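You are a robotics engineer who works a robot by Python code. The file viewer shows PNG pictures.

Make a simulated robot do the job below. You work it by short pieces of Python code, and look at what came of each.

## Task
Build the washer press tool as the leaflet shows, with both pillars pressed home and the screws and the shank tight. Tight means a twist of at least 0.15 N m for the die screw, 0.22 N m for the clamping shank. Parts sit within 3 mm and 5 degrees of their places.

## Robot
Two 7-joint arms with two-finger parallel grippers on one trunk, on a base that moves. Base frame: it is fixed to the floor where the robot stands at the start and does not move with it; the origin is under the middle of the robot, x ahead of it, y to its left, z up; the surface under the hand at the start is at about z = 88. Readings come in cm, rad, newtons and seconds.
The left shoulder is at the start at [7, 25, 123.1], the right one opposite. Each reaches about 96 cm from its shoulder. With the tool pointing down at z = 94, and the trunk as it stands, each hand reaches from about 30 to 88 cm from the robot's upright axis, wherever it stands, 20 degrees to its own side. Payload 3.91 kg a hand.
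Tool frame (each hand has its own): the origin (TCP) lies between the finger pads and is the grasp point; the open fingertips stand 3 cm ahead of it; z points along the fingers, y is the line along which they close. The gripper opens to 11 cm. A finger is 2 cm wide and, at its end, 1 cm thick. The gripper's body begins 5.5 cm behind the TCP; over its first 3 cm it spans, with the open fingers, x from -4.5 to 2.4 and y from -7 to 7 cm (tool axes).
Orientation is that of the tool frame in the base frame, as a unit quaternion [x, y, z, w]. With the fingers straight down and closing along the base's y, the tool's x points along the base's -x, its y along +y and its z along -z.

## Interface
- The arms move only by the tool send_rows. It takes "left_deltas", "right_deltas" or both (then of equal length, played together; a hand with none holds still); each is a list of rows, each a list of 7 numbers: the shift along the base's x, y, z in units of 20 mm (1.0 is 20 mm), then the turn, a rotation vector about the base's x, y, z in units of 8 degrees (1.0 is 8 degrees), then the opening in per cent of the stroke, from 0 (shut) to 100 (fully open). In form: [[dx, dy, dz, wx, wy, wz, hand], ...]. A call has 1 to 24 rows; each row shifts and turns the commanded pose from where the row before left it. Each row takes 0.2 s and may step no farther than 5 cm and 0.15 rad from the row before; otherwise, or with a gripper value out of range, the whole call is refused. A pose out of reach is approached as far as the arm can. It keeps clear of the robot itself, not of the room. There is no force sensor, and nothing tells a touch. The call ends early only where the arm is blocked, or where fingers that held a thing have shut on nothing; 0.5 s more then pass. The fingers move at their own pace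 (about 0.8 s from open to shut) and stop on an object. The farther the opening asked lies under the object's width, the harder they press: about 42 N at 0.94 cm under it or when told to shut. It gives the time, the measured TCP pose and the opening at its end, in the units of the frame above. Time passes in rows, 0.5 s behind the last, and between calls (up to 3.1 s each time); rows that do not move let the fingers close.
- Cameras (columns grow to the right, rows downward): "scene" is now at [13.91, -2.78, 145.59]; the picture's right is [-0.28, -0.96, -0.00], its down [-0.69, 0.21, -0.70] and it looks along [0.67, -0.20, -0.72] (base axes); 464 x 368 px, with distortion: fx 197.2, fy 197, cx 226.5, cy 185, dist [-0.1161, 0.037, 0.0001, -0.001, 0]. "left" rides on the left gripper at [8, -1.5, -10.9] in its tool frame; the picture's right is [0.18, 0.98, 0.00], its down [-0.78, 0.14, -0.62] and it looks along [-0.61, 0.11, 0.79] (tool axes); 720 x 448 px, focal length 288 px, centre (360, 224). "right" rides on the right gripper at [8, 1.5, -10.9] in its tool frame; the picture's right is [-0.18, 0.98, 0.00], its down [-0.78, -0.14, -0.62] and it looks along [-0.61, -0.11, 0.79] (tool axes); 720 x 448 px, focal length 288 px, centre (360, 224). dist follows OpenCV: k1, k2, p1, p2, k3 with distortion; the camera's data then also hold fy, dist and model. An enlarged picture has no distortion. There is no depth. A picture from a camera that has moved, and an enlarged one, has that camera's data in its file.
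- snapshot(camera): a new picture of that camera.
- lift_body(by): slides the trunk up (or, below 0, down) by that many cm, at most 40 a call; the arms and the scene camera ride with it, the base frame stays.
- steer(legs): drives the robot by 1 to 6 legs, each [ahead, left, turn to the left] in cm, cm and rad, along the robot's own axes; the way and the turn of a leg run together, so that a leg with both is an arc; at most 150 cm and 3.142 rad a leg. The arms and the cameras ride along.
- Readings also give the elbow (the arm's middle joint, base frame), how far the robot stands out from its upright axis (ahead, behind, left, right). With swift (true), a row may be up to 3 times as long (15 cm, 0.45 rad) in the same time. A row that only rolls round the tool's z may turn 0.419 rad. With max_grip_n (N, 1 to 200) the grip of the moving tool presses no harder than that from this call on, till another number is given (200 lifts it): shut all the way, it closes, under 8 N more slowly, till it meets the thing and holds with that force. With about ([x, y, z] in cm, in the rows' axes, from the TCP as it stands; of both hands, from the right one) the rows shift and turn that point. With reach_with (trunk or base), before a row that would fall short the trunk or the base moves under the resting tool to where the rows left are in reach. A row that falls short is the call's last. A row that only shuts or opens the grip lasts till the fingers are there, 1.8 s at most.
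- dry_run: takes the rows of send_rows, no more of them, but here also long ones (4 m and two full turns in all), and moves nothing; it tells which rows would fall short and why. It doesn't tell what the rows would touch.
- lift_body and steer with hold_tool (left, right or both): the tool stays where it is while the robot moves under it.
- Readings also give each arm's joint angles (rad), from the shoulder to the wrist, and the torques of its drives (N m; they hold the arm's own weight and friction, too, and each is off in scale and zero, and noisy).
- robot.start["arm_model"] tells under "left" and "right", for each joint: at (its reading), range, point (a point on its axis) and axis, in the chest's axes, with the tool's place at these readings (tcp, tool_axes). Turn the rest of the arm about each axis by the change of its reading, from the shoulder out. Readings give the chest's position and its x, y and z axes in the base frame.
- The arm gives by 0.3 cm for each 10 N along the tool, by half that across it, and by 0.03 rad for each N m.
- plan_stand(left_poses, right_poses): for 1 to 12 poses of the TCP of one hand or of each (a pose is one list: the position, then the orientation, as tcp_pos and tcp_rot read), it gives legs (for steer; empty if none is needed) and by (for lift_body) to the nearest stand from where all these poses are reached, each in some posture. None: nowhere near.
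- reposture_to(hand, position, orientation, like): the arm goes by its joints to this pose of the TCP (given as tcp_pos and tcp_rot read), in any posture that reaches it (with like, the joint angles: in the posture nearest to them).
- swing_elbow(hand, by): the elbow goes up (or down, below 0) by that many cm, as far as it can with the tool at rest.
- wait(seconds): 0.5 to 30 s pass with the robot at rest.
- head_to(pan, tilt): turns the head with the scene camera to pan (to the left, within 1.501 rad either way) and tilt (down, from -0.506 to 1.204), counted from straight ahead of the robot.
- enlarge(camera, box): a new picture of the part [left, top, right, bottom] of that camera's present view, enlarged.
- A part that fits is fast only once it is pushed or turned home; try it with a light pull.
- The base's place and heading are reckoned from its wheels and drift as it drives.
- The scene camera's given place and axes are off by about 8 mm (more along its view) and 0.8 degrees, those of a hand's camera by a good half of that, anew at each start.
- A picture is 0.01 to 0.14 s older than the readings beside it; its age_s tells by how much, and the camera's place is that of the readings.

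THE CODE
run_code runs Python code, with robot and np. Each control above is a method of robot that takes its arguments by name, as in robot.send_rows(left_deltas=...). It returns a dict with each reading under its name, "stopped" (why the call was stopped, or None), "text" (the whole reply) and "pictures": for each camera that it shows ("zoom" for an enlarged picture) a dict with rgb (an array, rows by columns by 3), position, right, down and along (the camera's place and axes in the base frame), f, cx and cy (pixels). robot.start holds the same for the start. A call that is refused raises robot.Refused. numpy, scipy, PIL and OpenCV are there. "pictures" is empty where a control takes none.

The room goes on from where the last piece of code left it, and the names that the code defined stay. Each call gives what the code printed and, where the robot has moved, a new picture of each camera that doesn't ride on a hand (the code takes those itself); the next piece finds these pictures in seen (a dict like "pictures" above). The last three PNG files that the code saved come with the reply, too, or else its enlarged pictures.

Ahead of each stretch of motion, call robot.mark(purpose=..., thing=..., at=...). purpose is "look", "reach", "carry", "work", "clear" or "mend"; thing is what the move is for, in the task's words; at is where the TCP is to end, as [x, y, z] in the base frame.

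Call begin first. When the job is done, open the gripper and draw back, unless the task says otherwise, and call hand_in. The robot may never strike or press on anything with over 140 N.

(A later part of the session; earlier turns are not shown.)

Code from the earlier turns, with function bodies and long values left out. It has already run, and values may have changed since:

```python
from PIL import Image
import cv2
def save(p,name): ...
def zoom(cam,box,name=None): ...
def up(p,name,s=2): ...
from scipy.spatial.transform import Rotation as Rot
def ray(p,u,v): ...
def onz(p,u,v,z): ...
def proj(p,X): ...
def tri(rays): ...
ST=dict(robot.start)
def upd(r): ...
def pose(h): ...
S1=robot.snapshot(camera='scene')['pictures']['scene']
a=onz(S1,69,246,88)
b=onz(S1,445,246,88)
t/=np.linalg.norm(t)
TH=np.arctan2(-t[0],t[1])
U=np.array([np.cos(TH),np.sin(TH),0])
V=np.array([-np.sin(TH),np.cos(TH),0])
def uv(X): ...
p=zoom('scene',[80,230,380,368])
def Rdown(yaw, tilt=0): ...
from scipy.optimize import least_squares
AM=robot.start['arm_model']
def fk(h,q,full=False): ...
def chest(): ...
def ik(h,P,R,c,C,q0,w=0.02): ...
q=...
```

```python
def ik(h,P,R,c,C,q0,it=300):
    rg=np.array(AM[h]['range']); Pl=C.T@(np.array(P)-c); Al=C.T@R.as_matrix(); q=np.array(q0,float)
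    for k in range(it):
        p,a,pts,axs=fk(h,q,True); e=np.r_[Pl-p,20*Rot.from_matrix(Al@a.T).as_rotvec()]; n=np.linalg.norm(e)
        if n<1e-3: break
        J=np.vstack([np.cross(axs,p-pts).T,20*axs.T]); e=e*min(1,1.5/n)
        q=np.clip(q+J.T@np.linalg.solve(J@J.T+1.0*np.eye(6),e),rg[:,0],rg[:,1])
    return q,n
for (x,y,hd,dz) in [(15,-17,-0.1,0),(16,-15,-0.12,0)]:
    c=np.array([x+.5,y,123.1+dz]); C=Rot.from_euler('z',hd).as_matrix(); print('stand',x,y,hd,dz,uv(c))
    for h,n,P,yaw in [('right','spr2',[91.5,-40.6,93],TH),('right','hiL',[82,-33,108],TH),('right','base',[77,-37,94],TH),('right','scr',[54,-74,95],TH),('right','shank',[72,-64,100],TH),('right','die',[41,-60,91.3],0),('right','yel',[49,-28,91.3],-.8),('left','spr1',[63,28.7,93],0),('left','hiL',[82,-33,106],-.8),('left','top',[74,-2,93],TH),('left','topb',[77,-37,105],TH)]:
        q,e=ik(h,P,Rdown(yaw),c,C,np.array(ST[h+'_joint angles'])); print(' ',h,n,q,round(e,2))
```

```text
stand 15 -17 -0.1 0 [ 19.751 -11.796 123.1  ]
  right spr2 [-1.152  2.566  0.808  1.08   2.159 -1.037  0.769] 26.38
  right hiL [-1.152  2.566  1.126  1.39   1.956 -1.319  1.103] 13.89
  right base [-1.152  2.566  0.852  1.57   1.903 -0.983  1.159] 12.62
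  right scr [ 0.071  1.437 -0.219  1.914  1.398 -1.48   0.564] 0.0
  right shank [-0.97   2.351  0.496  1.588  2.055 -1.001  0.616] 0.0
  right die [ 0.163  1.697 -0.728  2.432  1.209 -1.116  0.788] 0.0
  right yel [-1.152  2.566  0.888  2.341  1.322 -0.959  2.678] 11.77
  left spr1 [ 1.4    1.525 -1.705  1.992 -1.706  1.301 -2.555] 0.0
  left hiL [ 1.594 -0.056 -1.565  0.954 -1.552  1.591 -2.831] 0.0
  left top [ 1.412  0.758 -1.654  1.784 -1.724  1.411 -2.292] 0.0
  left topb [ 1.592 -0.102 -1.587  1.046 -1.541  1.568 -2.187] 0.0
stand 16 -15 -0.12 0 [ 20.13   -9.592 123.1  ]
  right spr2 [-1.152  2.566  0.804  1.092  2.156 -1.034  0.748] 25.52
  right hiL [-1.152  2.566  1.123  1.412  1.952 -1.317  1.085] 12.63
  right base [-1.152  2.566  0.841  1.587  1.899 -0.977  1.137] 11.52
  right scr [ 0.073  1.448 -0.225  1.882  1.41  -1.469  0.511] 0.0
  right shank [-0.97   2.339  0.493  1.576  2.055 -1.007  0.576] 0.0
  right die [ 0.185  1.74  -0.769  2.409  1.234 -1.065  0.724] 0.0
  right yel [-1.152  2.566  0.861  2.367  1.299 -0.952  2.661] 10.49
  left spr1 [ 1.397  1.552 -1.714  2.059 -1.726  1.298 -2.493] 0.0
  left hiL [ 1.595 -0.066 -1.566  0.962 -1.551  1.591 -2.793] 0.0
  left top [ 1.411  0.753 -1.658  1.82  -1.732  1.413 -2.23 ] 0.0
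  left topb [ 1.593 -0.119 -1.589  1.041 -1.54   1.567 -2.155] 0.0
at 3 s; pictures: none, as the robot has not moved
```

```python
def rel(P,x=16,y=-15,hd=-0.12): return Rot.from_euler('z',-hd).apply(np.array(P,float)-[x,y,0])
P0=pose('right')[0]
way=[rel([61,-50,108]),rel([61,-50,100]),rel([82,-33,106]),rel([91.5,-40.6,105]),rel([91.5,-40.6,93]),rel([41,-60,91.3]),rel([49,-28,91.3])]
rows=[];pp=P0
for w in way: rows.append(list((w-pp)/2)+[0,0,0,100]); pp=w
print(robot.dry_run(right_deltas=rows)['text'])
c=np.array([16.5,-15,123.1]); C=Rot.from_euler('z',-.12).as_matrix()
for n,P,yaw in [('spr2',[91.5,-40.6,93],TH),('hiL',[82,-33,108],TH),('base',[77,-37,94],TH),('pil',[61,-50,100],TH),('scr',[54,-74,95],TH),('shank',[72,-64,100],TH),('die',[41,-60,91.3],0),('yel',[49,-28,91.3],-.8)]:
    q,e=ik('right',P,Rdown(yaw),c,C,np.array([1.2,.8,-1.2,1.7,1.3,-1.7,.7])); print(' ',n,q,round(e,2))
```

```text
every row is in reach
  spr2 [ 1.287  0.255 -1.242  0.815  1.201 -1.564  0.689] 0.0
  hiL [ 1.39   0.366 -1.177  1.358  1.332 -1.85   1.098] 0.0
  base [ 1.161  0.527 -1.235  1.547  1.218 -1.676  1.114] 0.0
  pil [ 1.106  1.054 -1.134  2.088  1.391 -1.702  1.146] 0.0
  scr [ 0.945  1.535 -1.179  1.883  1.481 -1.358  0.525] 0.0
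  shank [ 1.181  1.021 -1.131  1.576  1.374 -1.674  0.673] 0.0
  die [ 0.8    1.688 -1.329  2.409  1.222 -1.165  0.684] 0.0
  yel [ 0.875  0.577 -1.32   2.335  1.041 -1.837  2.29 ] 0.0
at 3 s; pictures: scene
```

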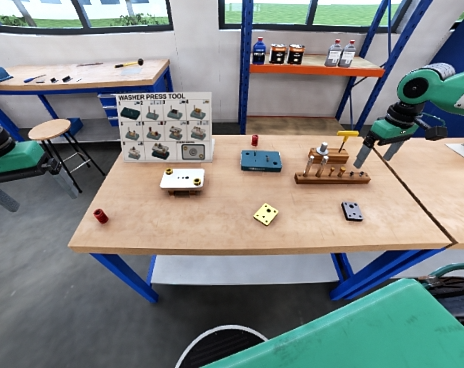

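```python
robot.mark(purpose='reach',thing='pillars',at=[51.5,-75.7,113.6])
r=upd(robot.steer(legs=[[16.9,-14.0,-0.12]])); print(r['text'])
save(robot.snapshot(camera='left')['pictures']['left'],'a.png'); save(robot.snapshot(camera='right')['pictures']['right'],'b.png')
```

```text
t: 5.3
left_tcp_pos: [68.86, 6.08, 118.16]
left_tcp_rot: [0.059, 0.998, 0.001, -0.001]
left_finger_gap: 11.0
left_joint angles: [1.785, 0.991, -1.44, 2.007, -1.33, 1.799, -2.091]
left_joint torques: [20.53, -0.15, 9.18, -2.38, 0.02, 0.08, 0.04]
left_elbow: [52.63, 38.34, 128.63]
right_tcp_pos: [51.71, -75.88, 113.67]
right_tcp_rot: [0.058, 0.998, 0.001, -0.001]
right_finger_gap: 10.99
right_joint angles: [0.274, 1.871, -0.253, 1.909, 1.855, -1.504, 0.251]
right_joint torques: [5.19, 27.59, 12.45, -2.24, 0.14, 0.12, 0.01]
right_elbow: [14.39, -78.71, 134.58]
trunk travel left (down, up): [-66.7, 27.3]
robot x, y, heading: [16.06, -14.97, -0.12]
stands out: [55.1, 29.0, 64.8, 70.9]
chest position: [16.56, -15.19, 123.17]
chest axes: [[0.993, -0.1177, -0.0025], [0.1177, 0.9931, 0.0006], [0.0024, -0.0009, 1.0]]
head pan, tilt: [-0.29, 0.798]
at 5 s; pictures: scene, a.png, b.png
```

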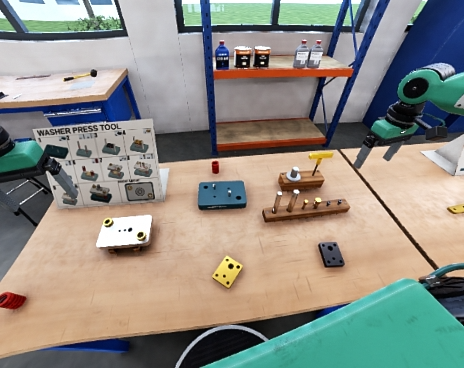

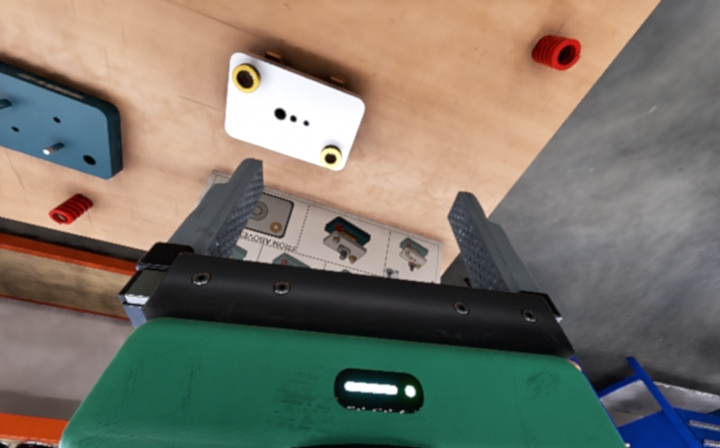

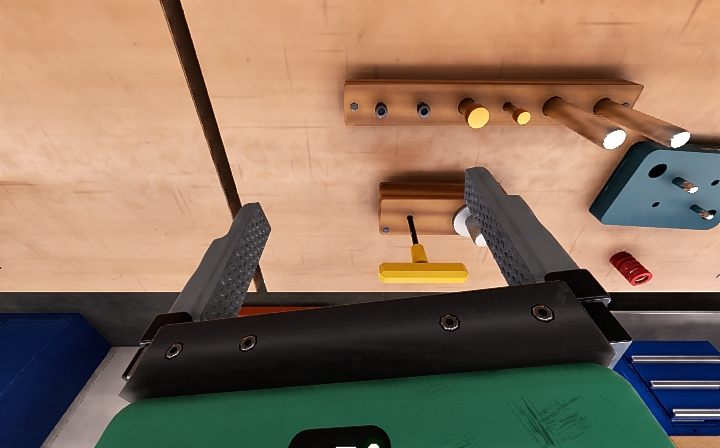

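```python
import time
VIEWS={}
def mosaic(cam,box=None,mag=4,name=None):
    W,H=(464,368) if cam=='scene' else (720,448)
    if box is None: box=[0,0,W,H]
    box=[max(0,box[0]),max(0,box[1]),min(W,box[2]),min(H,box[3])]
    tw,th=int(W/mag),int(H/mag)
    def starts(a,b,t,M):
        if b-a<=t: return [int(np.clip((a+b-t)/2,0,M-t))]
        n=int(np.ceil((b-a-t)/(t-8)))+1; return [int(x) for x in np.linspace(a,b-t,n)]
    T=[zoom(cam,[x,y,x+tw,y+th]) for y in starts(box[1],box[3],th,H) for x in starts(box[0],box[2],tw,W)]
    F=max(t['f'] for t in T)
    x0=min(-t['cx']/t['f'] for t in T); x1=max((t['rgb'].shape[1]-t['cx'])/t['f'] for t in T)
    y0=min(-t['cy']/t['f'] for t in T); y1=max((t['rgb'].shape[0]-t['cy'])/t['f'] for t in T)
    w,h=int(round((x1-x0)*F)),int(round((y1-y0)*F)); cx,cy=-x0*F,-y0*F
    acc=np.zeros((h,w,3),np.float32); wt=np.zeros((h,w),np.float32)
    for t in T:
        s=F/t['f']; M=np.array([[s,0,cx-s*t['cx']],[0,s,cy-s*t['cy']]]); hh,ww=t['rgb'].shape[:2]
        wx=np.clip(np.minimum(np.arange(ww),ww-1-np.arange(ww))-1,0,20); wy=np.clip(np.minimum(np.arange(hh),hh-1-np.arange(hh))-1,0,20)
        m=cv2.warpAffine(np.outer(wy,wx).astype(np.float32),M,(w,h)); acc+=cv2.warpAffine(np.asarray(t['rgb'],np.uint8),M,(w,h),flags=cv2.INTER_CUBIC)*m[...,None]; wt+=m
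    p={k:np.array(T[0][k],float) for k in('position','right','down','along')}
    p.update(rgb=(acc/np.maximum(wt,1e-6)[...,None]).clip(0,255).astype(np.uint8),f=F,cx=cx,cy=cy,cam=cam,st=dict(ST))
    if name: VIEWS[name]=p
    return p
t0=time.time()
p=mosaic('scene',[85,140,360,300],6,'s1'); print(p['rgb'].shape,time.time()-t0); save(p,'a.png')
p=mosaic('right',[330,60,720,300],4,'r1'); print(p['rgb'].shape,time.time()-t0); save(p,'b.png')
p=mosaic('left',[0,20,600,240],3,'l1'); print(p['rgb'].shape,time.time()-t0); up(p,'c.png',.75)
```

```text
(1034, 1763, 3) 3.459705352783203
(960, 1560, 3) 8.247482538223267
(661, 1800, 3) 11.521625280380249
at 5 s; pictures: a.png, b.png, c.png
```

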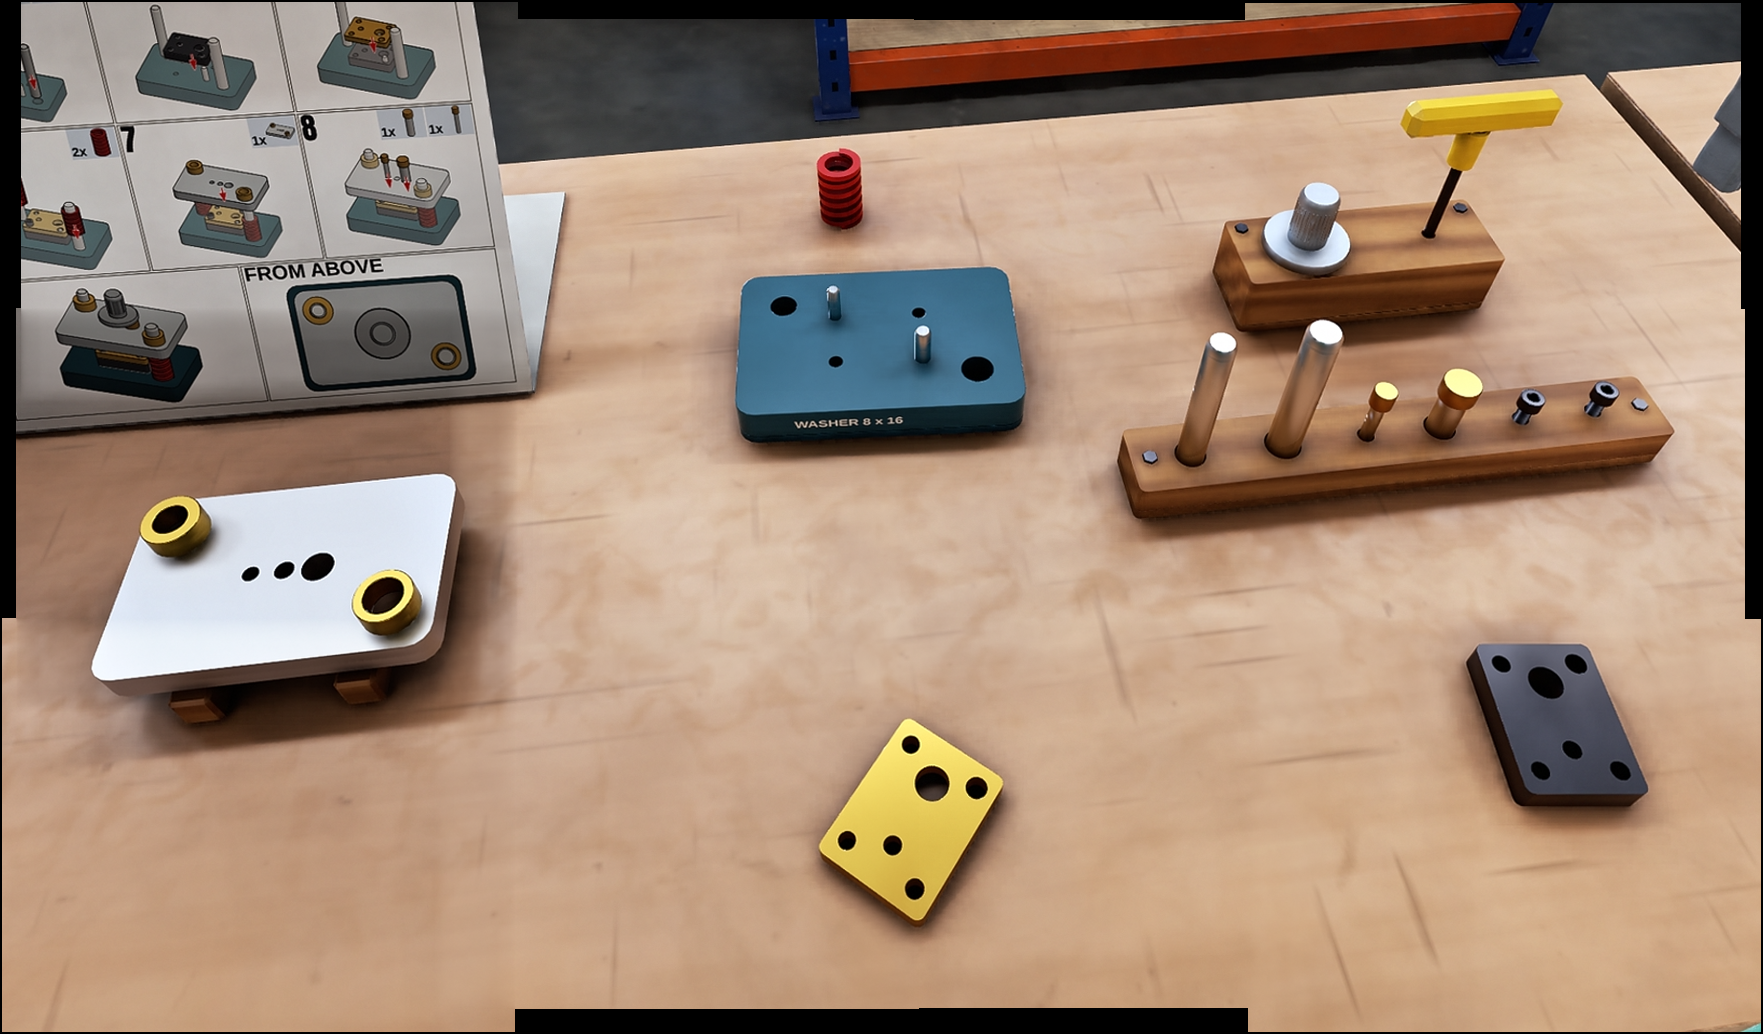

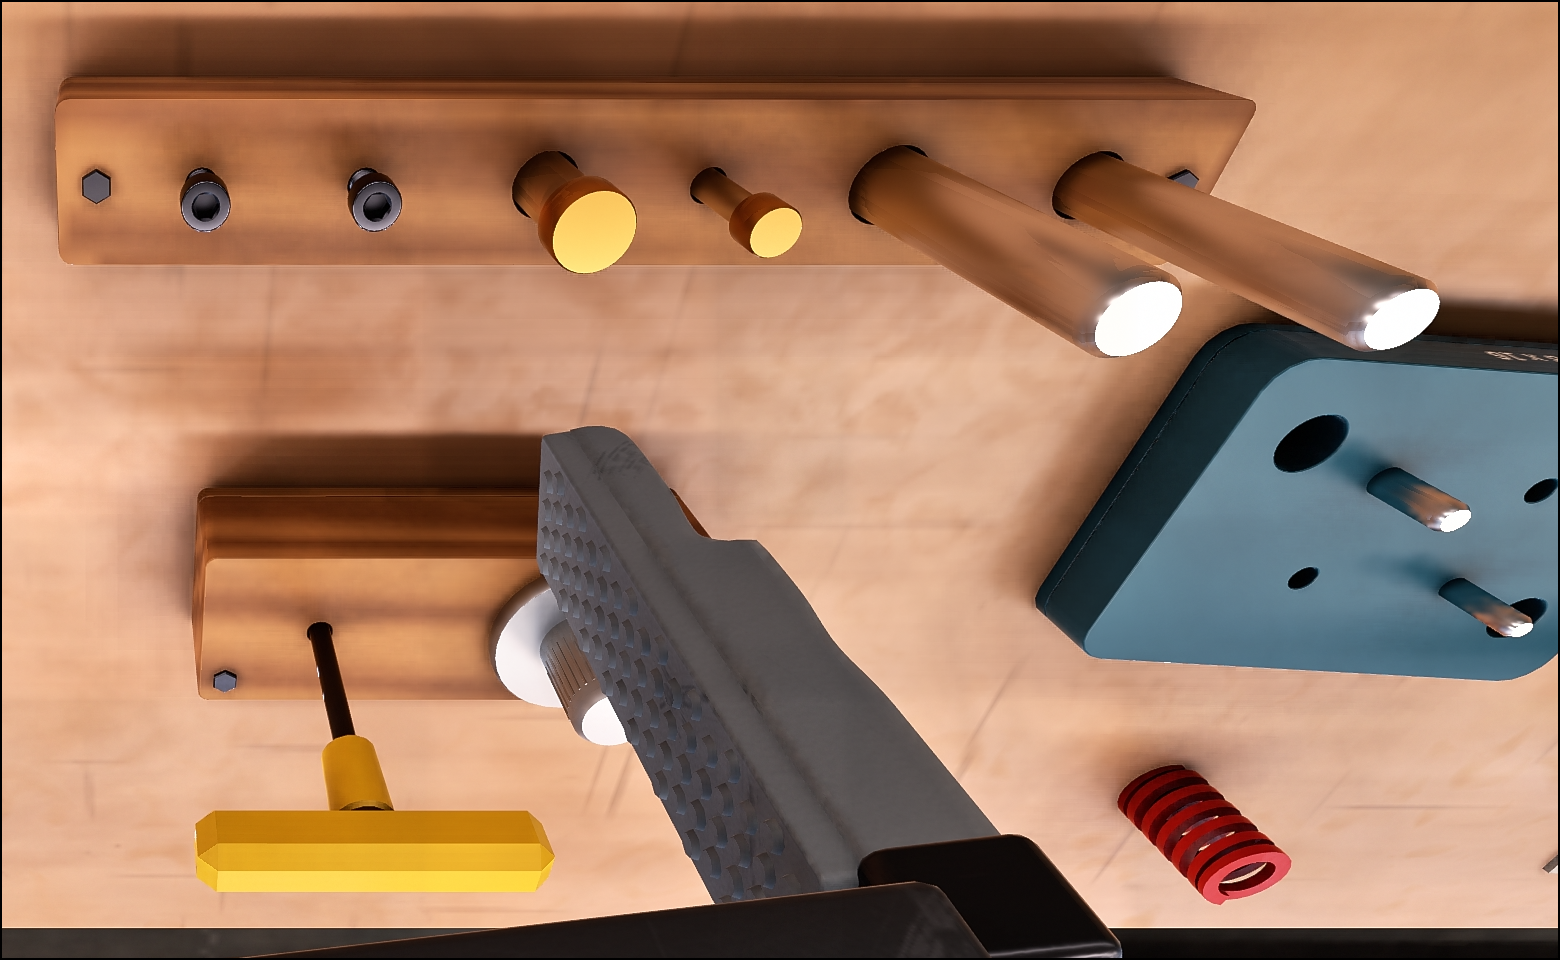

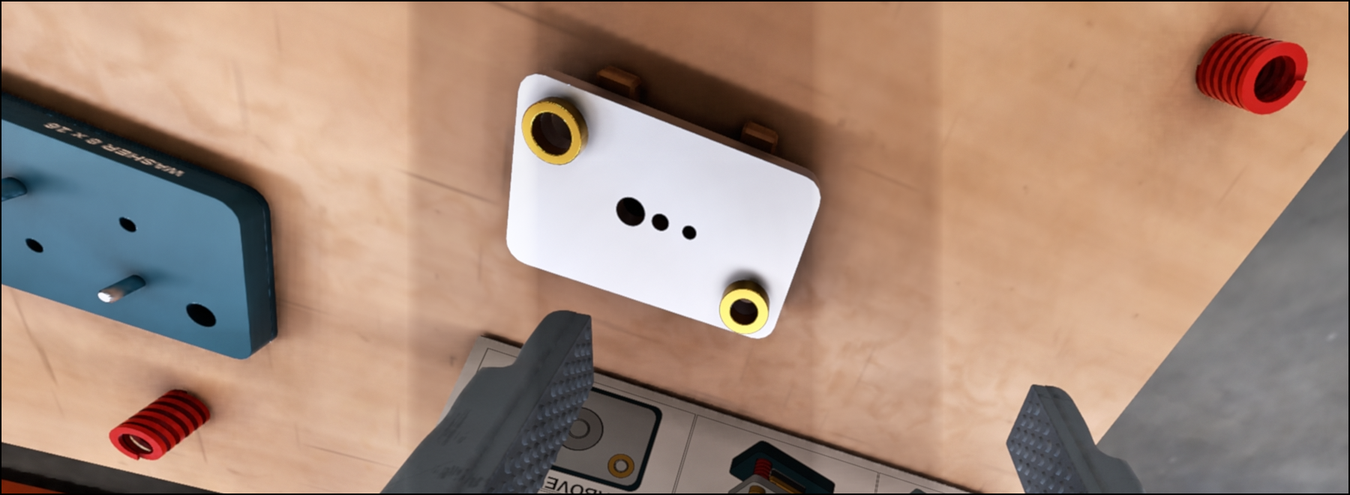

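```python
from scipy.ndimage import gaussian_filter
CAL={'scene':np.zeros(6),'left':np.zeros(6),'right':np.zeros(6)}; VC={}
def corr(p,cal=None,vc=None):
    c=CAL[p['cam']] if cal is None else cal
    A=np.array([p['right'],p['down'],p['along']]).T; u_,_,vt=np.linalg.svd(A); A=u_@vt
    pos=p['position']+A@c[:3]; B=A@Rot.from_rotvec(c[3:6]).as_matrix()
    if vc is not None:
        Rv=Rot.from_rotvec(vc[3:]).as_matrix(); o=pos if p['cam']=='scene' else np.array(p['st'][p['cam']+'_tcp_pos'])
        pos=o+Rv@(pos-o)+vc[:3]; B=Rv@B
    q=dict(p); q.update(position=pos,right=B[:,0],down=B[:,1],along=B[:,2]); return q
def cv(name): return corr(VIEWS[name],vc=VC.get(name))
def projN(p,X):
    d=np.asarray(X,float)-p['position']; w=d@p['along']; return np.stack([p['f']*(d@p['right'])/w+p['cx'],p['f']*(d@p['down'])/w+p['cy']],-1)
def samp(p,X):
    m=projN(p,X).astype(np.float32); return cv2.remap(p['rgb'],m[...,0],m[...,1],cv2.INTER_CUBIC)
def rect(p,X,half,n=200,ex=np.array([0,-1.,0]),ey=np.array([-1.,0,0])):
    g=np.linspace(-half,half,n); return samp(p,np.array(X)+g[None,:,None]*ex+g[:,None,None]*ey)
def fitc(p,X,r,span=0.4,rfix=False,sign=0):
    X=np.array(X,float); rng=np.random.default_rng(0); r0=r
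    for it,sp in enumerate([span,span*.5,min(.1,span*.4)]):
        an=np.linspace(0,2*np.pi,90,endpoint=False); rr=np.linspace(r*(1-sp),r*(1+sp),81); D=np.stack([np.cos(an),np.sin(an),0*an],-1)
        I=np.sqrt(samp(p,X+D[:,None,:]*rr[None,:,None]).astype(float)+30)
        G=gaussian_filter(I,(0.5,0.8/sp*.5,0),order=(0,1,0),mode=('wrap','nearest','nearest')); G=np.linalg.norm(G,axis=2) if sign==0 else sign*G.sum(2)
        pts=X[:2]+D[:,:2]*rr[G.argmax(1)][:,None]; tol=max(.03*r,0.6*np.linalg.norm(X-p['position'])/p['f'])
        best=(-1,np.r_[X[:2],r])
        for k in range(300):
            s=pts[rng.choice(90,3,replace=False)]
            try: c=np.linalg.solve(np.c_[2*s,np.ones(3)],(s**2).sum(1))
            except: continue
            R_=np.sqrt(max(1e-9,c[2]+c[0]**2+c[1]**2))
            if abs(R_/r0-1)>(.06 if rfix else span): continue
            sc=np.exp(-((np.linalg.norm(pts-c[:2],axis=1)-R_)/tol)**2).sum()
            if sc>best[0]: best=(sc,np.r_[c[:2],R_])
        s=least_squares(lambda c:np.r_[np.linalg.norm(pts-c[:2],axis=1)-(r0 if rfix else c[2]),1e-3*(c[2]-r0)],best[1],loss='cauchy',f_scale=tol*.6)
        X[:2]=s.x[:2]; r=r0 if rfix else s.x[2]
    return X,r,float((abs(s.fun)<tol).mean())
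OBS={}; LM={}; RAD={}
def sheet(tiles,name,nc=7):
    while len(tiles)%nc and len(tiles)>nc: tiles.append(np.zeros_like(tiles[0]))
    Image.fromarray(np.vstack([np.hstack(tiles[i:i+nc]) for i in range(0,len(tiles),nc)])).save(name)
def tile(p,X,r,lab,n=150):
    h=r*1.7; im=rect(p,X,h,n).copy()
    for a in np.arange(0,6.28,.26): cv2.circle(im,(int(((n-1)/2*(1+np.cos(a)/1.7))*16),int(((n-1)/2*(1+np.sin(a)/1.7))*16)),14,(0,255,0),-1,cv2.LINE_AA,4)
    cv2.putText(im,lab,(2,12),0,.4,(255,0,255),1); return im
def observe(v,items,span=.4,minq=.4,**kw):
    p=cv(v); T=[]
    for it in items:
        if isinstance(it,str): n=it; X=LM[n]; r=RAD[n]
        elif len(it)==3: n=it[0]; X=onz(p,it[1],it[2],LM[n][2]); r=RAD[n]
        else: n=it[0]; X=onz(p,*it[1:4]); r=it[4]
        X,r,ql=fitc(p,X,r,span,**kw)
        if ql>=minq:
            OBS[(v,n)]=(projN(p,X),r/abs(X[2]-p['position'][2]),ql); LM.setdefault(n,X); RAD.setdefault(n,r)
        T.append(tile(p,X,r,'%s %s r%.2f q%.1f'%(v,n,r,ql)))
    return T
T=observe('s1',[('HL',783,306,90.4,.85),('HR',977,369,90.4,.95),('TF',835.5,361.5,90.4,.42),('TB',918.5,312.5,90.4,.42),('P1',1222,342,98.5,.65),('P2',1325,331,98.5,.8),('K1',1385,390,94,.6),('K2',1463,382,94,1.0),('S1',1531,398,92.5,.65),('S2',1605,390,92.5,.65),('B1',1149.5,456,90.6,.45),('B2',1640,403.5,90.6,.45),('B3',1242,228,93,.45),('B4',1461,207.5,93,.45),('SH',1321,193,97.5,1),('DL',832.5,289,92.7,.25),('DR',923,331,92.7,.33),
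 ('Db',1546,682,89.6,.85),('Ds',1572,749.5,89.6,.45),('D1',1501,664,89.6,.45),('D2',1575,664,89.6,.5),('D3',1620,770,89.6,.45),('D4',1540,770,89.6,.45),
 ('Yb',932,783,89,.85),('Ys',892.5,845,89,.45),('Y1',910.5,744.5,89,.45),('Y2',976,788,89,.5),('Y3',914,888.5,89,.45),('Y4',847,840,89,.45),
 ('Ts',250,573.5,90.6,.45),('Tm',284,570,90.6,.55),('Tb',317.5,566.5,90.6,.85),('UL',169.5,519,92.2,.9),('UR',383,594.5,92.2,1.05)])
T+=observe('r1',[('HR',1311,443),('TB',1303,578),('TF',1541,490),('P1',1138,318),('P2',1402,319),('K1',775,232),('K2',594,231),('S1',377,206),('S2',206,207),('B2',96,186),('B4',225,681),('DR',1455,521),('DL',1519,629)])
k=4/3
T+=observe('l1',[(n,u*k,v*k) for n,u,v in [('HL',201,315),('TF',127,224.5),('TB',34,245),('Ts',689,232),('Tm',660,222),('Tb',630,211),('UL',744,312),('UR',552,133),('DL',105,297)]])
sheet(T,'a.png',9)
def pdist(a,b): return np.linalg.norm(LM[a]-LM[b])
for n in LM:
    rs=[ray(cv(v),*OBS[(v,m)][0]) for v,m in OBS if m==n]
    if len(rs)>1: print(n,*tri(rs))
```

```text
HL [ 81.732 -32.89   89.603] [0.054, 0.054]
HR [ 71.236 -41.87   90.95 ] [0.465, 0.465]
TF [ 75.676 -33.846  90.502] [0.584, 0.616, 0.292]
TB [ 77.399 -40.284  90.444] [0.518, 0.604, 0.34]
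P1 [ 61.942 -52.469  97.161] [0.326, 0.326]
P2 [ 57.549 -53.447 103.817] [0.927, 0.927]
K1 [ 57.353 -60.376  95.148] [0.293, 0.293]
K2 [ 56.058 -64.715  95.152] [0.255, 0.255]
S1 [ 54.693 -69.516  92.851] [0.186, 0.186]
S2 [ 53.398 -73.879  92.874] [0.134, 0.134]
B2 [ 52.489 -76.682  91.266] [0.137, 0.137]
B4 [ 69.238 -77.253  93.011] [0.153, 0.153]
DL [ 79.259 -35.181  93.036] [0.522, 0.647, 0.327]
DR [ 73.443 -39.141  93.466] [0.489, 0.489]
Ts [73.608 -0.302 90.79 ] [0.434, 0.434]
Tm [73.112 -1.953 90.809] [0.425, 0.425]
Tb [72.63  -3.605 90.808] [0.412, 0.412]
UL [77.639  3.006 92.382] [0.45, 0.45]
UR [68.517 -6.927 92.112] [0.403, 0.403]
at 5 s; pictures: a.png
```

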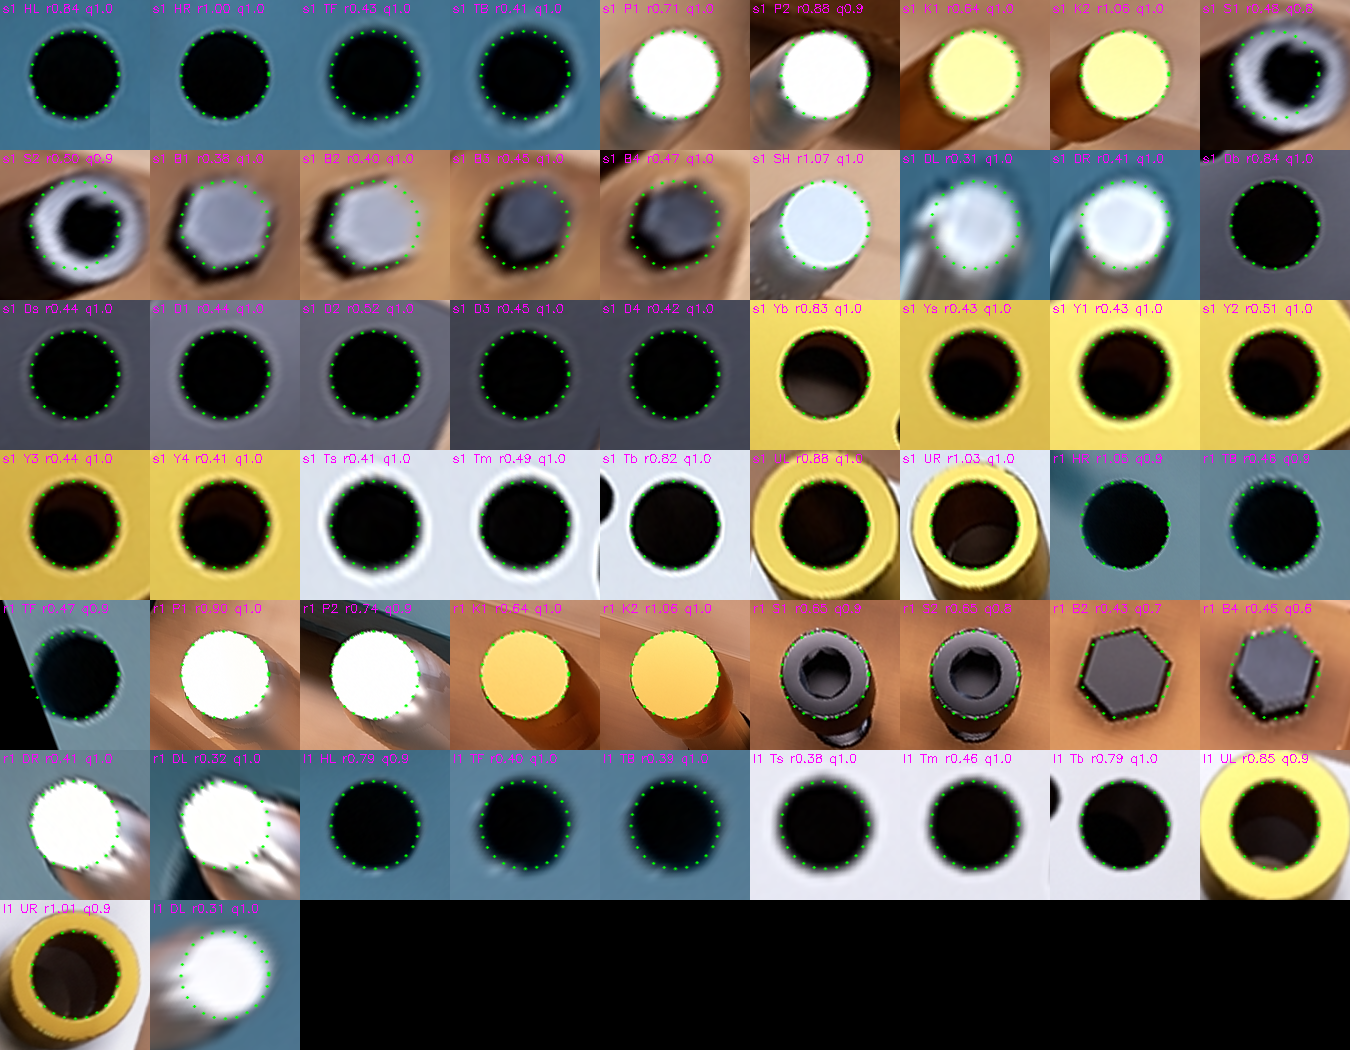

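```python
OBS[('r1','P1')],OBS[('r1','P2')]=OBS[('r1','P2')],OBS[('r1','P1')]
RAD['S1']=RAD['S2']=.32
T=observe('s1',[('S1',1531,398),('S2',1605,390)],sign=1)+observe('r1',[('S1',377,206),('S2',206,207)],sign=1)
sheet(T,'a.png')
SAME=[['HL','HR','TF','TB'],['Db','Ds','D1','D2','D3','D4'],['Yb','Ys','Y1','Y2','Y3','Y4'],['Ts','Tm','Tb'],['UL','UR'],['B1','B2'],['B3','B4'],['S1','S2'],['P1','P2'],['DL','DR']]
SIG={'B1':.05,'B2':.05,'B3':.05,'B4':.05,'S1':.04,'S2':.04,'DL':.03,'DR':.03}
EXTRA=[]
def ba(verbose=True,sp=.04,sr=.0012):
    vs=sorted({v for v,n in OBS}); ls=sorted({n for v,n in OBS}); cams=list(CAL)
    x0=np.r_[np.concatenate([CAL[c] for c in cams]),np.concatenate([VC.get(v,np.zeros(6)) for v in vs]),np.concatenate([LM[n] for n in ls])]
    o1=18; o2=18+6*len(vs); li={n:i for i,n in enumerate(ls)}; L0_=x0[o2:].reshape(-1,3).copy()
    byv={v:[n for w,n in OBS if w==v] for v in vs}; light={v:{k:a for k,a in VIEWS[v].items() if k!='rgb'} for v in vs}
    ob={v:np.array([OBS[(v,n)][0] for n in byv[v]]) for v in vs}; ix={v:[li[n] for n in byv[v]] for v in vs}
    sg={v:np.array([np.hypot(.4,SIG.get(n,.008)*VIEWS[v]['f']/np.linalg.norm(LM[n]-VIEWS[v]['position'])) for n in byv[v]])[:,None] for v in vs}
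    def rv(x,i):
        v=vs[i]; ci=cams.index(light[v]['cam']); L=x[o2:].reshape(-1,3)
        return ((projN(corr(light[v],x[6*ci:6*ci+6],x[o1+6*i:o1+6*i+6]),L[ix[v]])-ob[v])/sg[v]).ravel()
    def rp(x):
        L=x[o2:].reshape(-1,3); r=[x[:18]/np.r_[.6,.6,.9,[.01]*3,[.35]*3,[.006]*3,[.35]*3,[.006]*3],(x[o1:o2].reshape(-1,6)/np.r_[[sp]*3,[sr]*3]).ravel(),(L[:,2]-L0_[:,2])/5]
        for g in SAME:
            g=[n for n in g if n in li]; r.append([(L[li[n],2]-L[li[g[0]],2])/.01 for n in g[1:]])
        for e in EXTRA: r.append(e({c:x[6*i:6*i+6] for i,c in enumerate(cams)},{n:L[i] for n,i in li.items()}))
        return np.concatenate(r)
    x=x0.copy()
    for it in range(6):
        Js=[];rs=[]
        for i,v in enumerate(vs):
            r=rv(x,i); J=np.zeros((len(r),len(x))); ci=cams.index(light[v]['cam'])
            for j in list(range(6*ci,6*ci+6))+list(range(o1+6*i,o1+6*i+6))+[o2+3*l+k for l in ix[v] for k in range(3)]:
                y=x.copy(); y[j]+=1e-6; J[:,j]=(rv(y,i)-r)/1e-6
            w=np.ones(len(r)) if it<2 else 1/np.sqrt(1+(r/2.5)**2); Js.append(J*w[:,None]); rs.append(r*w)
        r=rp(x); J=np.zeros((len(r),len(x)))
        for j in range(len(x)):
            y=x.copy(); y[j]+=1e-6; J[:,j]=(rp(y)-r)/1e-6
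        J=np.vstack(Js+[J]); r=np.concatenate(rs+[r]); H=J.T@J; x-=np.linalg.solve(H,J.T@r)
    sd=np.sqrt(np.diag(np.linalg.inv(H))); global LSD; LSD={n:sd[o2+3*i:o2+3*i+3] for n,i in li.items()}
    for i,c in enumerate(cams):
        CAL[c]=x[6*i:6*i+6]
        if verbose: print(c,CAL[c][:3],np.degrees(CAL[c][3:]),'sd',sd[6*i:6*i+3])
    for n,i in li.items():
        LM[n]=x[o2+3*i:o2+3*i+3]
    for i,v in enumerate(vs):
        VC[v]=x[o1+6*i:o1+6*i+6]; r=rv(x,i).reshape(-1,2)
        bad=[(n,round(float(np.linalg.norm(e)),1)) for n,e in zip(byv[v],r) if np.linalg.norm(e)>3]
        if verbose is True or (verbose and v in verbose) or (verbose and bad): print(v,len(r),'rms %.2f'%np.sqrt((r**2).mean()),VC[v][:3],VC[v][3:]*1e3,bad)
    for n in ls:
        k=[(OBS[(v,n)][1]*abs(cv(v)['position'][2]-LM[n][2]),(VIEWS[v]['f']/np.linalg.norm(LM[n]-VIEWS[v]['position']))**2) for v in vs if (v,n) in OBS]; RAD[n]=np.average([a for a,b in k],weights=[b for a,b in k])
def show(ns):
    for n in ns: print(n,LM[n],'uv',uv(LM[n])[:2],'r %.3f'%RAD[n],'sd',LSD.get(n))
ba(); show(LM)
```

```text
scene [-0.265 -0.803  0.673] [-0.339  0.221  0.691] sd [0.337 0.277 0.308]
left [ 0.111  0.    -0.554] [-0.209 -0.286 -0.058] sd [0.323 0.288 0.269]
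right [-0.045 -0.306  0.527] [ 0.077 -0.122 -0.258] sd [0.336 0.274 0.274]
l1 9 rms 0.18 [-0.005  0.001  0.006] [-0.186 -0.159 -0.101] []
r1 13 rms 0.12 [ 0.001 -0.001 -0.008] [-0.164  0.056  0.094] []
s1 34 rms 0.16 [ 0.004 -0.     0.002] [ 0.108  0.046 -0.163] []
HL [ 81.423 -32.933  90.46 ] uv [87.465 -8.001] r 0.822 sd [0.362 0.267 0.352]
HR [ 71.479 -42.062  90.46 ] uv [ 80.583 -19.614] r 1.017 sd [0.317 0.262 0.351]
TF [ 75.627 -34.289  90.46 ] uv [ 82.309 -10.974] r 0.434 sd [0.335 0.261 0.351]
TB [ 77.282 -40.708  90.462] uv [ 85.748 -16.641] r 0.428 sd [0.344 0.267 0.352]
P1 [ 60.59  -50.41  100.345] uv [ 72.572 -30.752] r 0.673 sd [0.275 0.269 0.296]
P2 [ 58.985 -55.7   100.348] uv [ 72.564 -36.28 ] r 0.825 sd [0.275 0.279 0.296]
K1 [ 57.55  -60.535  94.631] uv [ 72.587 -41.324] r 0.618 sd [0.283 0.296 0.324]
K2 [ 56.236 -64.869  94.633] uv [ 72.581 -45.852] r 1.020 sd [0.285 0.312 0.327]
S1 [ 54.791 -69.693  92.493] uv [ 72.591 -50.888] r 0.368 sd [0.294 0.334 0.35 ]
S2 [ 53.47  -74.033  92.493] uv [ 72.581 -55.425] r 0.369 sd [0.299 0.356 0.35 ]
B1 [ 61.336 -48.118  90.678] uv [ 72.624 -28.343] r 0.380 sd [0.302 0.272 0.378]
B2 [ 52.621 -76.838  90.678] uv [ 72.579 -58.356] r 0.414 sd [0.307 0.374 0.378]
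B3 [ 73.715 -62.721  92.496] uv [ 88.694 -38.745] r 0.457 sd [0.349 0.33  0.374]
B4 [ 69.301 -77.387  92.496] uv [ 88.706 -54.061] r 0.451 sd [0.347 0.385 0.374]
SH [ 70.228 -65.029  97.5  ] uv [ 86.022 -41.963] r 1.076 sd [4.115 4.74  5.   ]
DL [ 79.183 -35.631  93.007] uv [ 86.101 -11.231] r 0.309 sd [0.346 0.264 0.34 ]
DR [ 73.674 -39.348  93.007] uv [ 81.901 -16.381] r 0.404 sd [0.322 0.261 0.34 ]
Db [ 41.881 -59.343  89.6  ] uv [ 57.242 -44.71 ] r 0.839 sd [0.503 1.485 2.041]
Ds [ 38.775 -57.94   89.6  ] uv [ 53.863 -44.265] r 0.436 sd [0.416 1.434 2.041]
D1 [ 43.565 -58.028  89.6  ] uv [ 58.474 -42.965] r 0.442 sd [0.553 1.437 2.041]
D2 [ 42.022 -61.493  89.6  ] uv [ 57.998 -46.727] r 0.517 sd [0.508 1.563 2.041]
D3 [ 37.086 -59.262  89.6  ] uv [ 52.627 -46.018] r 0.446 sd [0.377 1.482 2.041]
D4 [ 38.637 -55.797  89.6  ] uv [ 53.111 -42.252] r 0.420 sd [0.411 1.357 2.041]
Yb [ 50.161 -29.112  89.   ] uv [ 56.434 -13.376] r 0.830 sd [0.757 0.437 2.041]
Ys [ 48.342 -26.251  89.   ] uv [ 53.865 -11.163] r 0.430 sd [0.696 0.361 2.041]
Y1 [ 52.298 -28.951  89.   ] uv [ 58.433 -12.605] r 0.432 sd [0.829 0.432 2.041]
Y2 [ 49.099 -30.971  89.   ] uv [ 55.954 -15.463] r 0.513 sd [0.721 0.492 2.041]
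Y3 [ 46.209 -26.416  89.   ] uv [ 51.87  -11.937] r 0.439 sd [0.626 0.366 2.041]
Y4 [ 49.403 -24.398  89.   ] uv [54.346 -9.082] r 0.409 sd [0.732 0.32  2.041]
Ts [73.61  -0.637 91.729] uv [70.654 20.66 ] r 0.380 sd [0.333 0.329 0.336]
Tm [73.114 -2.267 91.729] uv [70.651 18.956] r 0.463 sd [0.329 0.322 0.336]
Tb [72.623 -3.897 91.729] uv [70.651 17.254] r 0.788 sd [0.325 0.315 0.336]
UL [77.743  2.625 93.105] uv [73.668 24.977] r 0.846 sd [0.356 0.347 0.329]
UR [68.494 -7.147 93.105] uv [67.637 12.949] r 1.003 sd [0.304 0.299 0.329]
at 5 s; pictures: a.png
```

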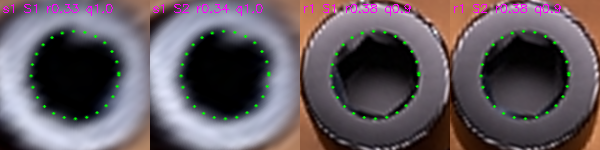

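```python
from scipy.spatial.transform import Slerp
from scipy.ndimage import gaussian_filter1d
GR={'left':100.,'right':100.}
def pc(w): return float(np.clip(w/11*100,0,100))
def plan(h,wps,v=3.6,w=.135,acc=1.3,rnd=1.2,vend=None):
    # wps: (pos, rot or None, gap cm or None)
    P,R=pose(h); Ps=[P];Rs=[R];Gs=[GR[h]]
    for wp in wps:
        wp=list(wp)+[None]*(3-len(wp)); Ps.append(np.array(wp[0],float)); Rs.append(wp[1] if wp[1] is not None else Rs[-1]); Gs.append(pc(wp[2]) if wp[2] is not None else Gs[-1])
    L=[max(np.linalg.norm(Ps[i+1]-Ps[i]),(Rs[i+1]*Rs[i].inv()).magnitude()*v/w,1e-3) for i in range(len(wps))]
    S=np.r_[0,np.cumsum(L)]; N=601; s=np.linspace(0,S[-1],N); Ps=np.array(Ps)
    Q=Slerp(S,Rot.concatenate(Rs))(s).as_quat()
    for i in range(1,N):
        if Q[i]@Q[i-1]<0: Q[i]*=-1
    D=np.c_[np.stack([np.interp(s,S,Ps[:,k]) for k in range(3)],1),Q]
    if len(wps)>1 and rnd>0:
        E=np.vstack([2*D[0]-D[:0:-1],D,2*D[-1]-D[-2::-1]]); D=gaussian_filter1d(E,rnd/S[-1]*N,axis=0)[N-1:2*N-1]
    sm=(s[1:]+s[:-1])/2; vel=np.minimum(v,np.minimum(np.sqrt(2*acc*sm),np.sqrt(2*(vend or acc)*(S[-1]-sm))))
    t=np.r_[0,np.cumsum(np.diff(s)/vel)]; n=max(1,int(np.ceil(t[-1]))); si=np.interp(np.linspace(0,t[-1],n+1),t,s)
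    X=np.stack([np.interp(si,s,D[:,k]) for k in range(7)],1); RR=Rot.from_quat(X[:,3:]); G=np.interp(si,S,Gs)
    return [[float(a) for a in np.r_[(X[i+1,:3]-X[i,:3])/2,(RR[i+1]*RR[i].inv()).as_rotvec()/np.radians(8),G[i+1]]] for i in range(n)]
def yawtilt(R):
    A=R.as_matrix(); return np.degrees(np.arctan2(-A[0,1],A[1,1])),np.degrees(A[:2,2])
def stat(h):
    P,R=pose(h); y,t=yawtilt(R); print('t',ST['t'],h,P,'yaw %.2f'%y,'lean',t,'gap',ST[h+'_finger_gap'],'q',ST[h+'_joint angles'],'tau',ST[h+'_joint torques'],'STOP '+str(ST['stopped']) if ST['stopped'] else '')
def send(h,rows,quiet=False,**kw):
    nch=int(np.ceil(len(rows)/24))
    for ch in np.array_split(np.array(rows),nch):
        r=upd(robot.send_rows(**{h+'_deltas':ch.tolist()},**kw)); GR[h]=float(ch[-1][6])
        if r['stopped']: print(r['text']); break
    if not quiet: stat(h)
    return r
def move(h,wps,mark=None,mg=None,**kw):
    if mark: robot.mark(purpose=mark[0],thing=mark[1],at=[float(a) for a in wps[-1][0]])
    rows=plan(h,wps,**kw); r=send(h,rows,**({'max_grip_n':mg} if mg else {})); print('  rows',len(rows),'err',pose(h)[0]-np.array(wps[-1][0])); return r
def grip(h,w,**kw): return send(h,[[0,0,0,0,0,0,pc(w)]],**kw)
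def Zs(X,z): return np.array([X[0],X[1],z],float)
YP=TH+np.pi/2
wps=[(Zs(LM['P1'],107),Rdown(YP),4.5)]
rows=plan('right',wps); print(len(rows),robot.dry_run(right_deltas=rows)['text'])
r=move('right',wps,('reach','thin pillar')); print(r['text'])
p=mosaic('right',[0,0,720,330],4,'r2'); up(p,'a.png',.5)
```

```text
13 every row is in reach
t 9.0 right [ 60.41 -50.2  107.1 ] yaw 73.01 lean [0. 0.] gap 4.59 q [-0.703, 2.278, 0.572, 2.126, 1.915, -1.096, -0.489] tau [11.54, 11.17, 9.35, -2.3, 0.19, 0.08, 0.12] 
  rows 13 err [-0.18  0.21  0.1 ]
t: 9.0
left_tcp_pos: [68.9, 6.12, 118.01]
left_tcp_rot: [0.059, 0.998, 0.001, -0.001]
left_finger_gap: 11.0
left_joint angles: [1.785, 0.993, -1.44, 2.009, -1.33, 1.799, -2.091]
left_joint torques: [20.03, -0.4, 9.17, -2.62, 0.06, 0.13, 0.05]
left_elbow: [52.5, 38.41, 128.32]
right_tcp_pos: [60.41, -50.2, 107.1]
right_tcp_rot: [-0.595, 0.804, 0.0, 0.0]
right_finger_gap: 4.59
right_joint angles: [-0.703, 2.278, 0.572, 2.126, 1.915, -1.096, -0.489]
right_joint torques: [11.54, 11.17, 9.35, -2.3, 0.19, 0.08, 0.12]
right_elbow: [35.19, -72.34, 142.56]
right joints allow a turn about the tool's z of: [3.665, -2.618]
trunk travel left (down, up): [-66.7, 27.3]
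robot x, y, heading: [16.05, -14.96, -0.12]
stands out: [55.2, 29.0, 64.9, 63.4]
chest position: [16.68, -15.09, 123.04]
chest axes: [[0.9931, -0.1176, -0.0034], [0.1176, 0.9931, 0.0], [0.0034, -0.0004, 1.0]]
head pan, tilt: [-0.29, 0.798]
at 9 s; pictures: scene, a.png
```

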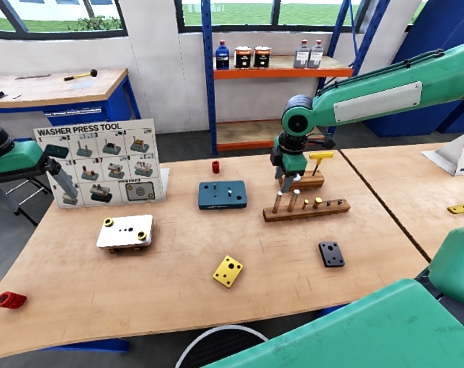

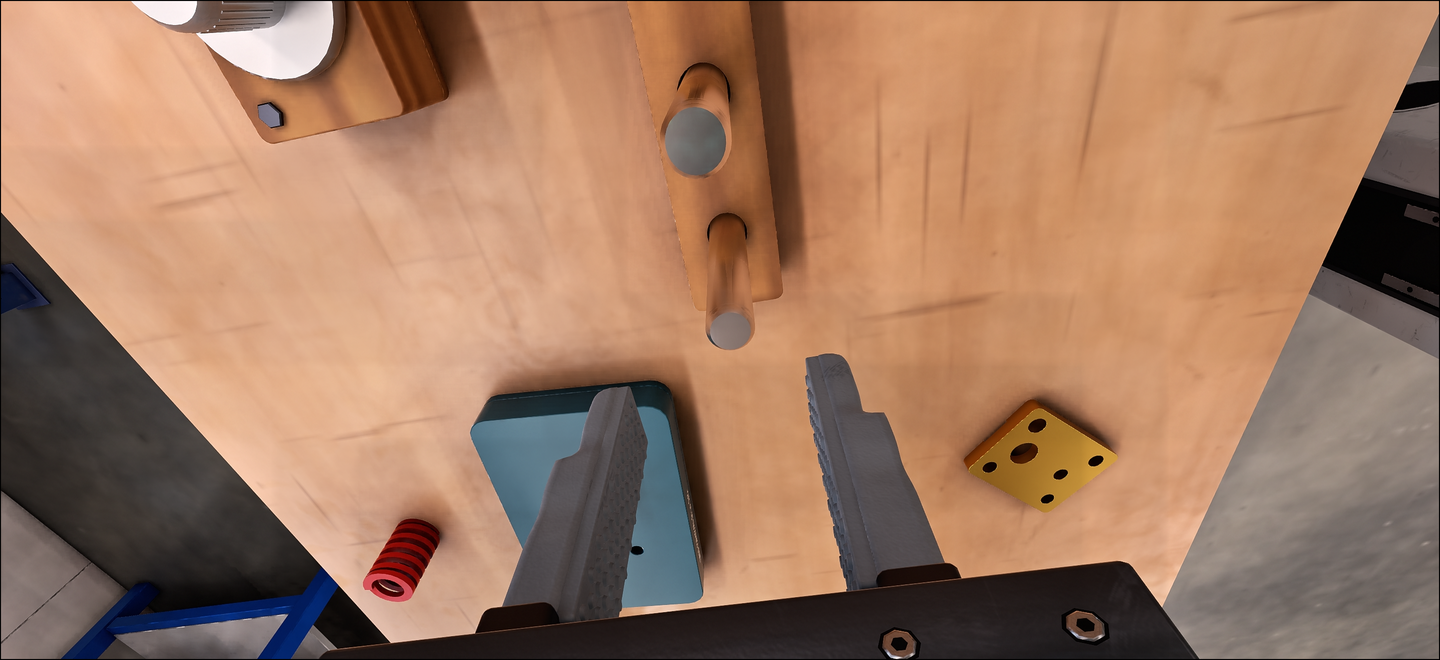

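```python
T=observe('r2',[(n,2*u,2*v) for n,u,v in [('P1',730,330),('P2',695,141),('B3',271,115),('TF',637,550),('Yb',1024,453),('Ys',1060,474),('Y1',990,467),('Y2',1037,425),('Y3',1095,460),('Y4',1047,498)]])
sheet(T,'a.png',10)
ba(); show(['P1','P2','HL','HR','Yb','K1','S1'])
def dry(h,wps):
    P,R=pose(h); rows=[]
    for wp in wps:
        R2=wp[1] if len(wp)>1 and wp[1] is not None else R
        rows.append([float(a) for a in np.r_[(np.array(wp[0])-P)/2,(R2*R.inv()).as_rotvec()/np.radians(8),GR[h]]]); P=np.array(wp[0],float); R=R2
    r=robot.dry_run(**{h+'_deltas':rows}); print(r['text']); return r
r=dry('right',[(Zs(LM['P1'],99),),(Zs(LM['P1'],106),),(Zs(LM['HL'],106),),(Zs(LM['HL'],97),),(Zs(LM['HL'],106),),([91.5,-40.6,105],),([91.5,-40.6,93],)]); print(r.keys())
p=mosaic('scene',[255,165,332,226],6,'s2'); up(p,'b.png',2)
```

```text
scene [-0.176 -0.694  0.38 ] [-0.51   0.208  0.798] sd [0.233 0.22  0.253]
left [ 0.257 -0.116 -0.785] [-0.054 -0.34   0.102] sd [0.305 0.256 0.237]
right [-0.069 -0.639  0.348] [ 0.368 -0.008 -0.077] sd [0.097 0.163 0.2  ]
l1 9 rms 0.15 [-0.008  0.003  0.007] [-0.172 -0.069 -0.226] []
r1 13 rms 0.33 [ 0.002  0.004 -0.017] [-0.504 -0.755  0.156] []
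r2 10 rms 1.05 [ 0.003 -0.007  0.009] [-0.804  0.674 -0.11 ] [('P1', 4.5)]
s1 34 rms 0.29 [ 0.003 -0.     0.002] [ 0.144  0.077 -0.18 ] []
P1 [ 60.133 -50.289 100.364] uv [ 72.099 -30.769] r 0.769 sd [0.113 0.085 0.276]
P2 [ 58.534 -55.553 100.361] uv [ 72.089 -36.27 ] r 0.814 sd [0.102 0.074 0.276]
HL [ 80.94  -32.804  90.509] uv [86.967 -8.017] r 0.823 sd [0.236 0.181 0.309]
HR [ 70.989 -41.916  90.508] uv [ 80.073 -19.615] r 1.015 sd [0.174 0.131 0.308]
Yb [ 49.827 -29.011  88.787] uv [ 56.084 -13.376] r 0.838 sd [0.119 0.156 0.307]
K1 [ 57.068 -60.365  94.655] uv [ 72.076 -41.3  ] r 0.616 sd [0.099 0.075 0.297]
S1 [ 54.287 -69.485  92.522] uv [ 72.049 -50.835] r 0.367 sd [0.103 0.097 0.319]
right hand would fall short: row 3, 4, 5, 6, 7 (row 3: joint 1, 2 at its end (1 is at the shoulder); short by 9.4 cm and 0.0 rad; another posture of the arm reaches the last pose; with reach_with the robot looks for a place from which the rows are in reach)
dict_keys(['stopped', 'text', 'right hand would fall short', 'pictures'])
at 9 s; pictures: scene, a.png, b.png
```

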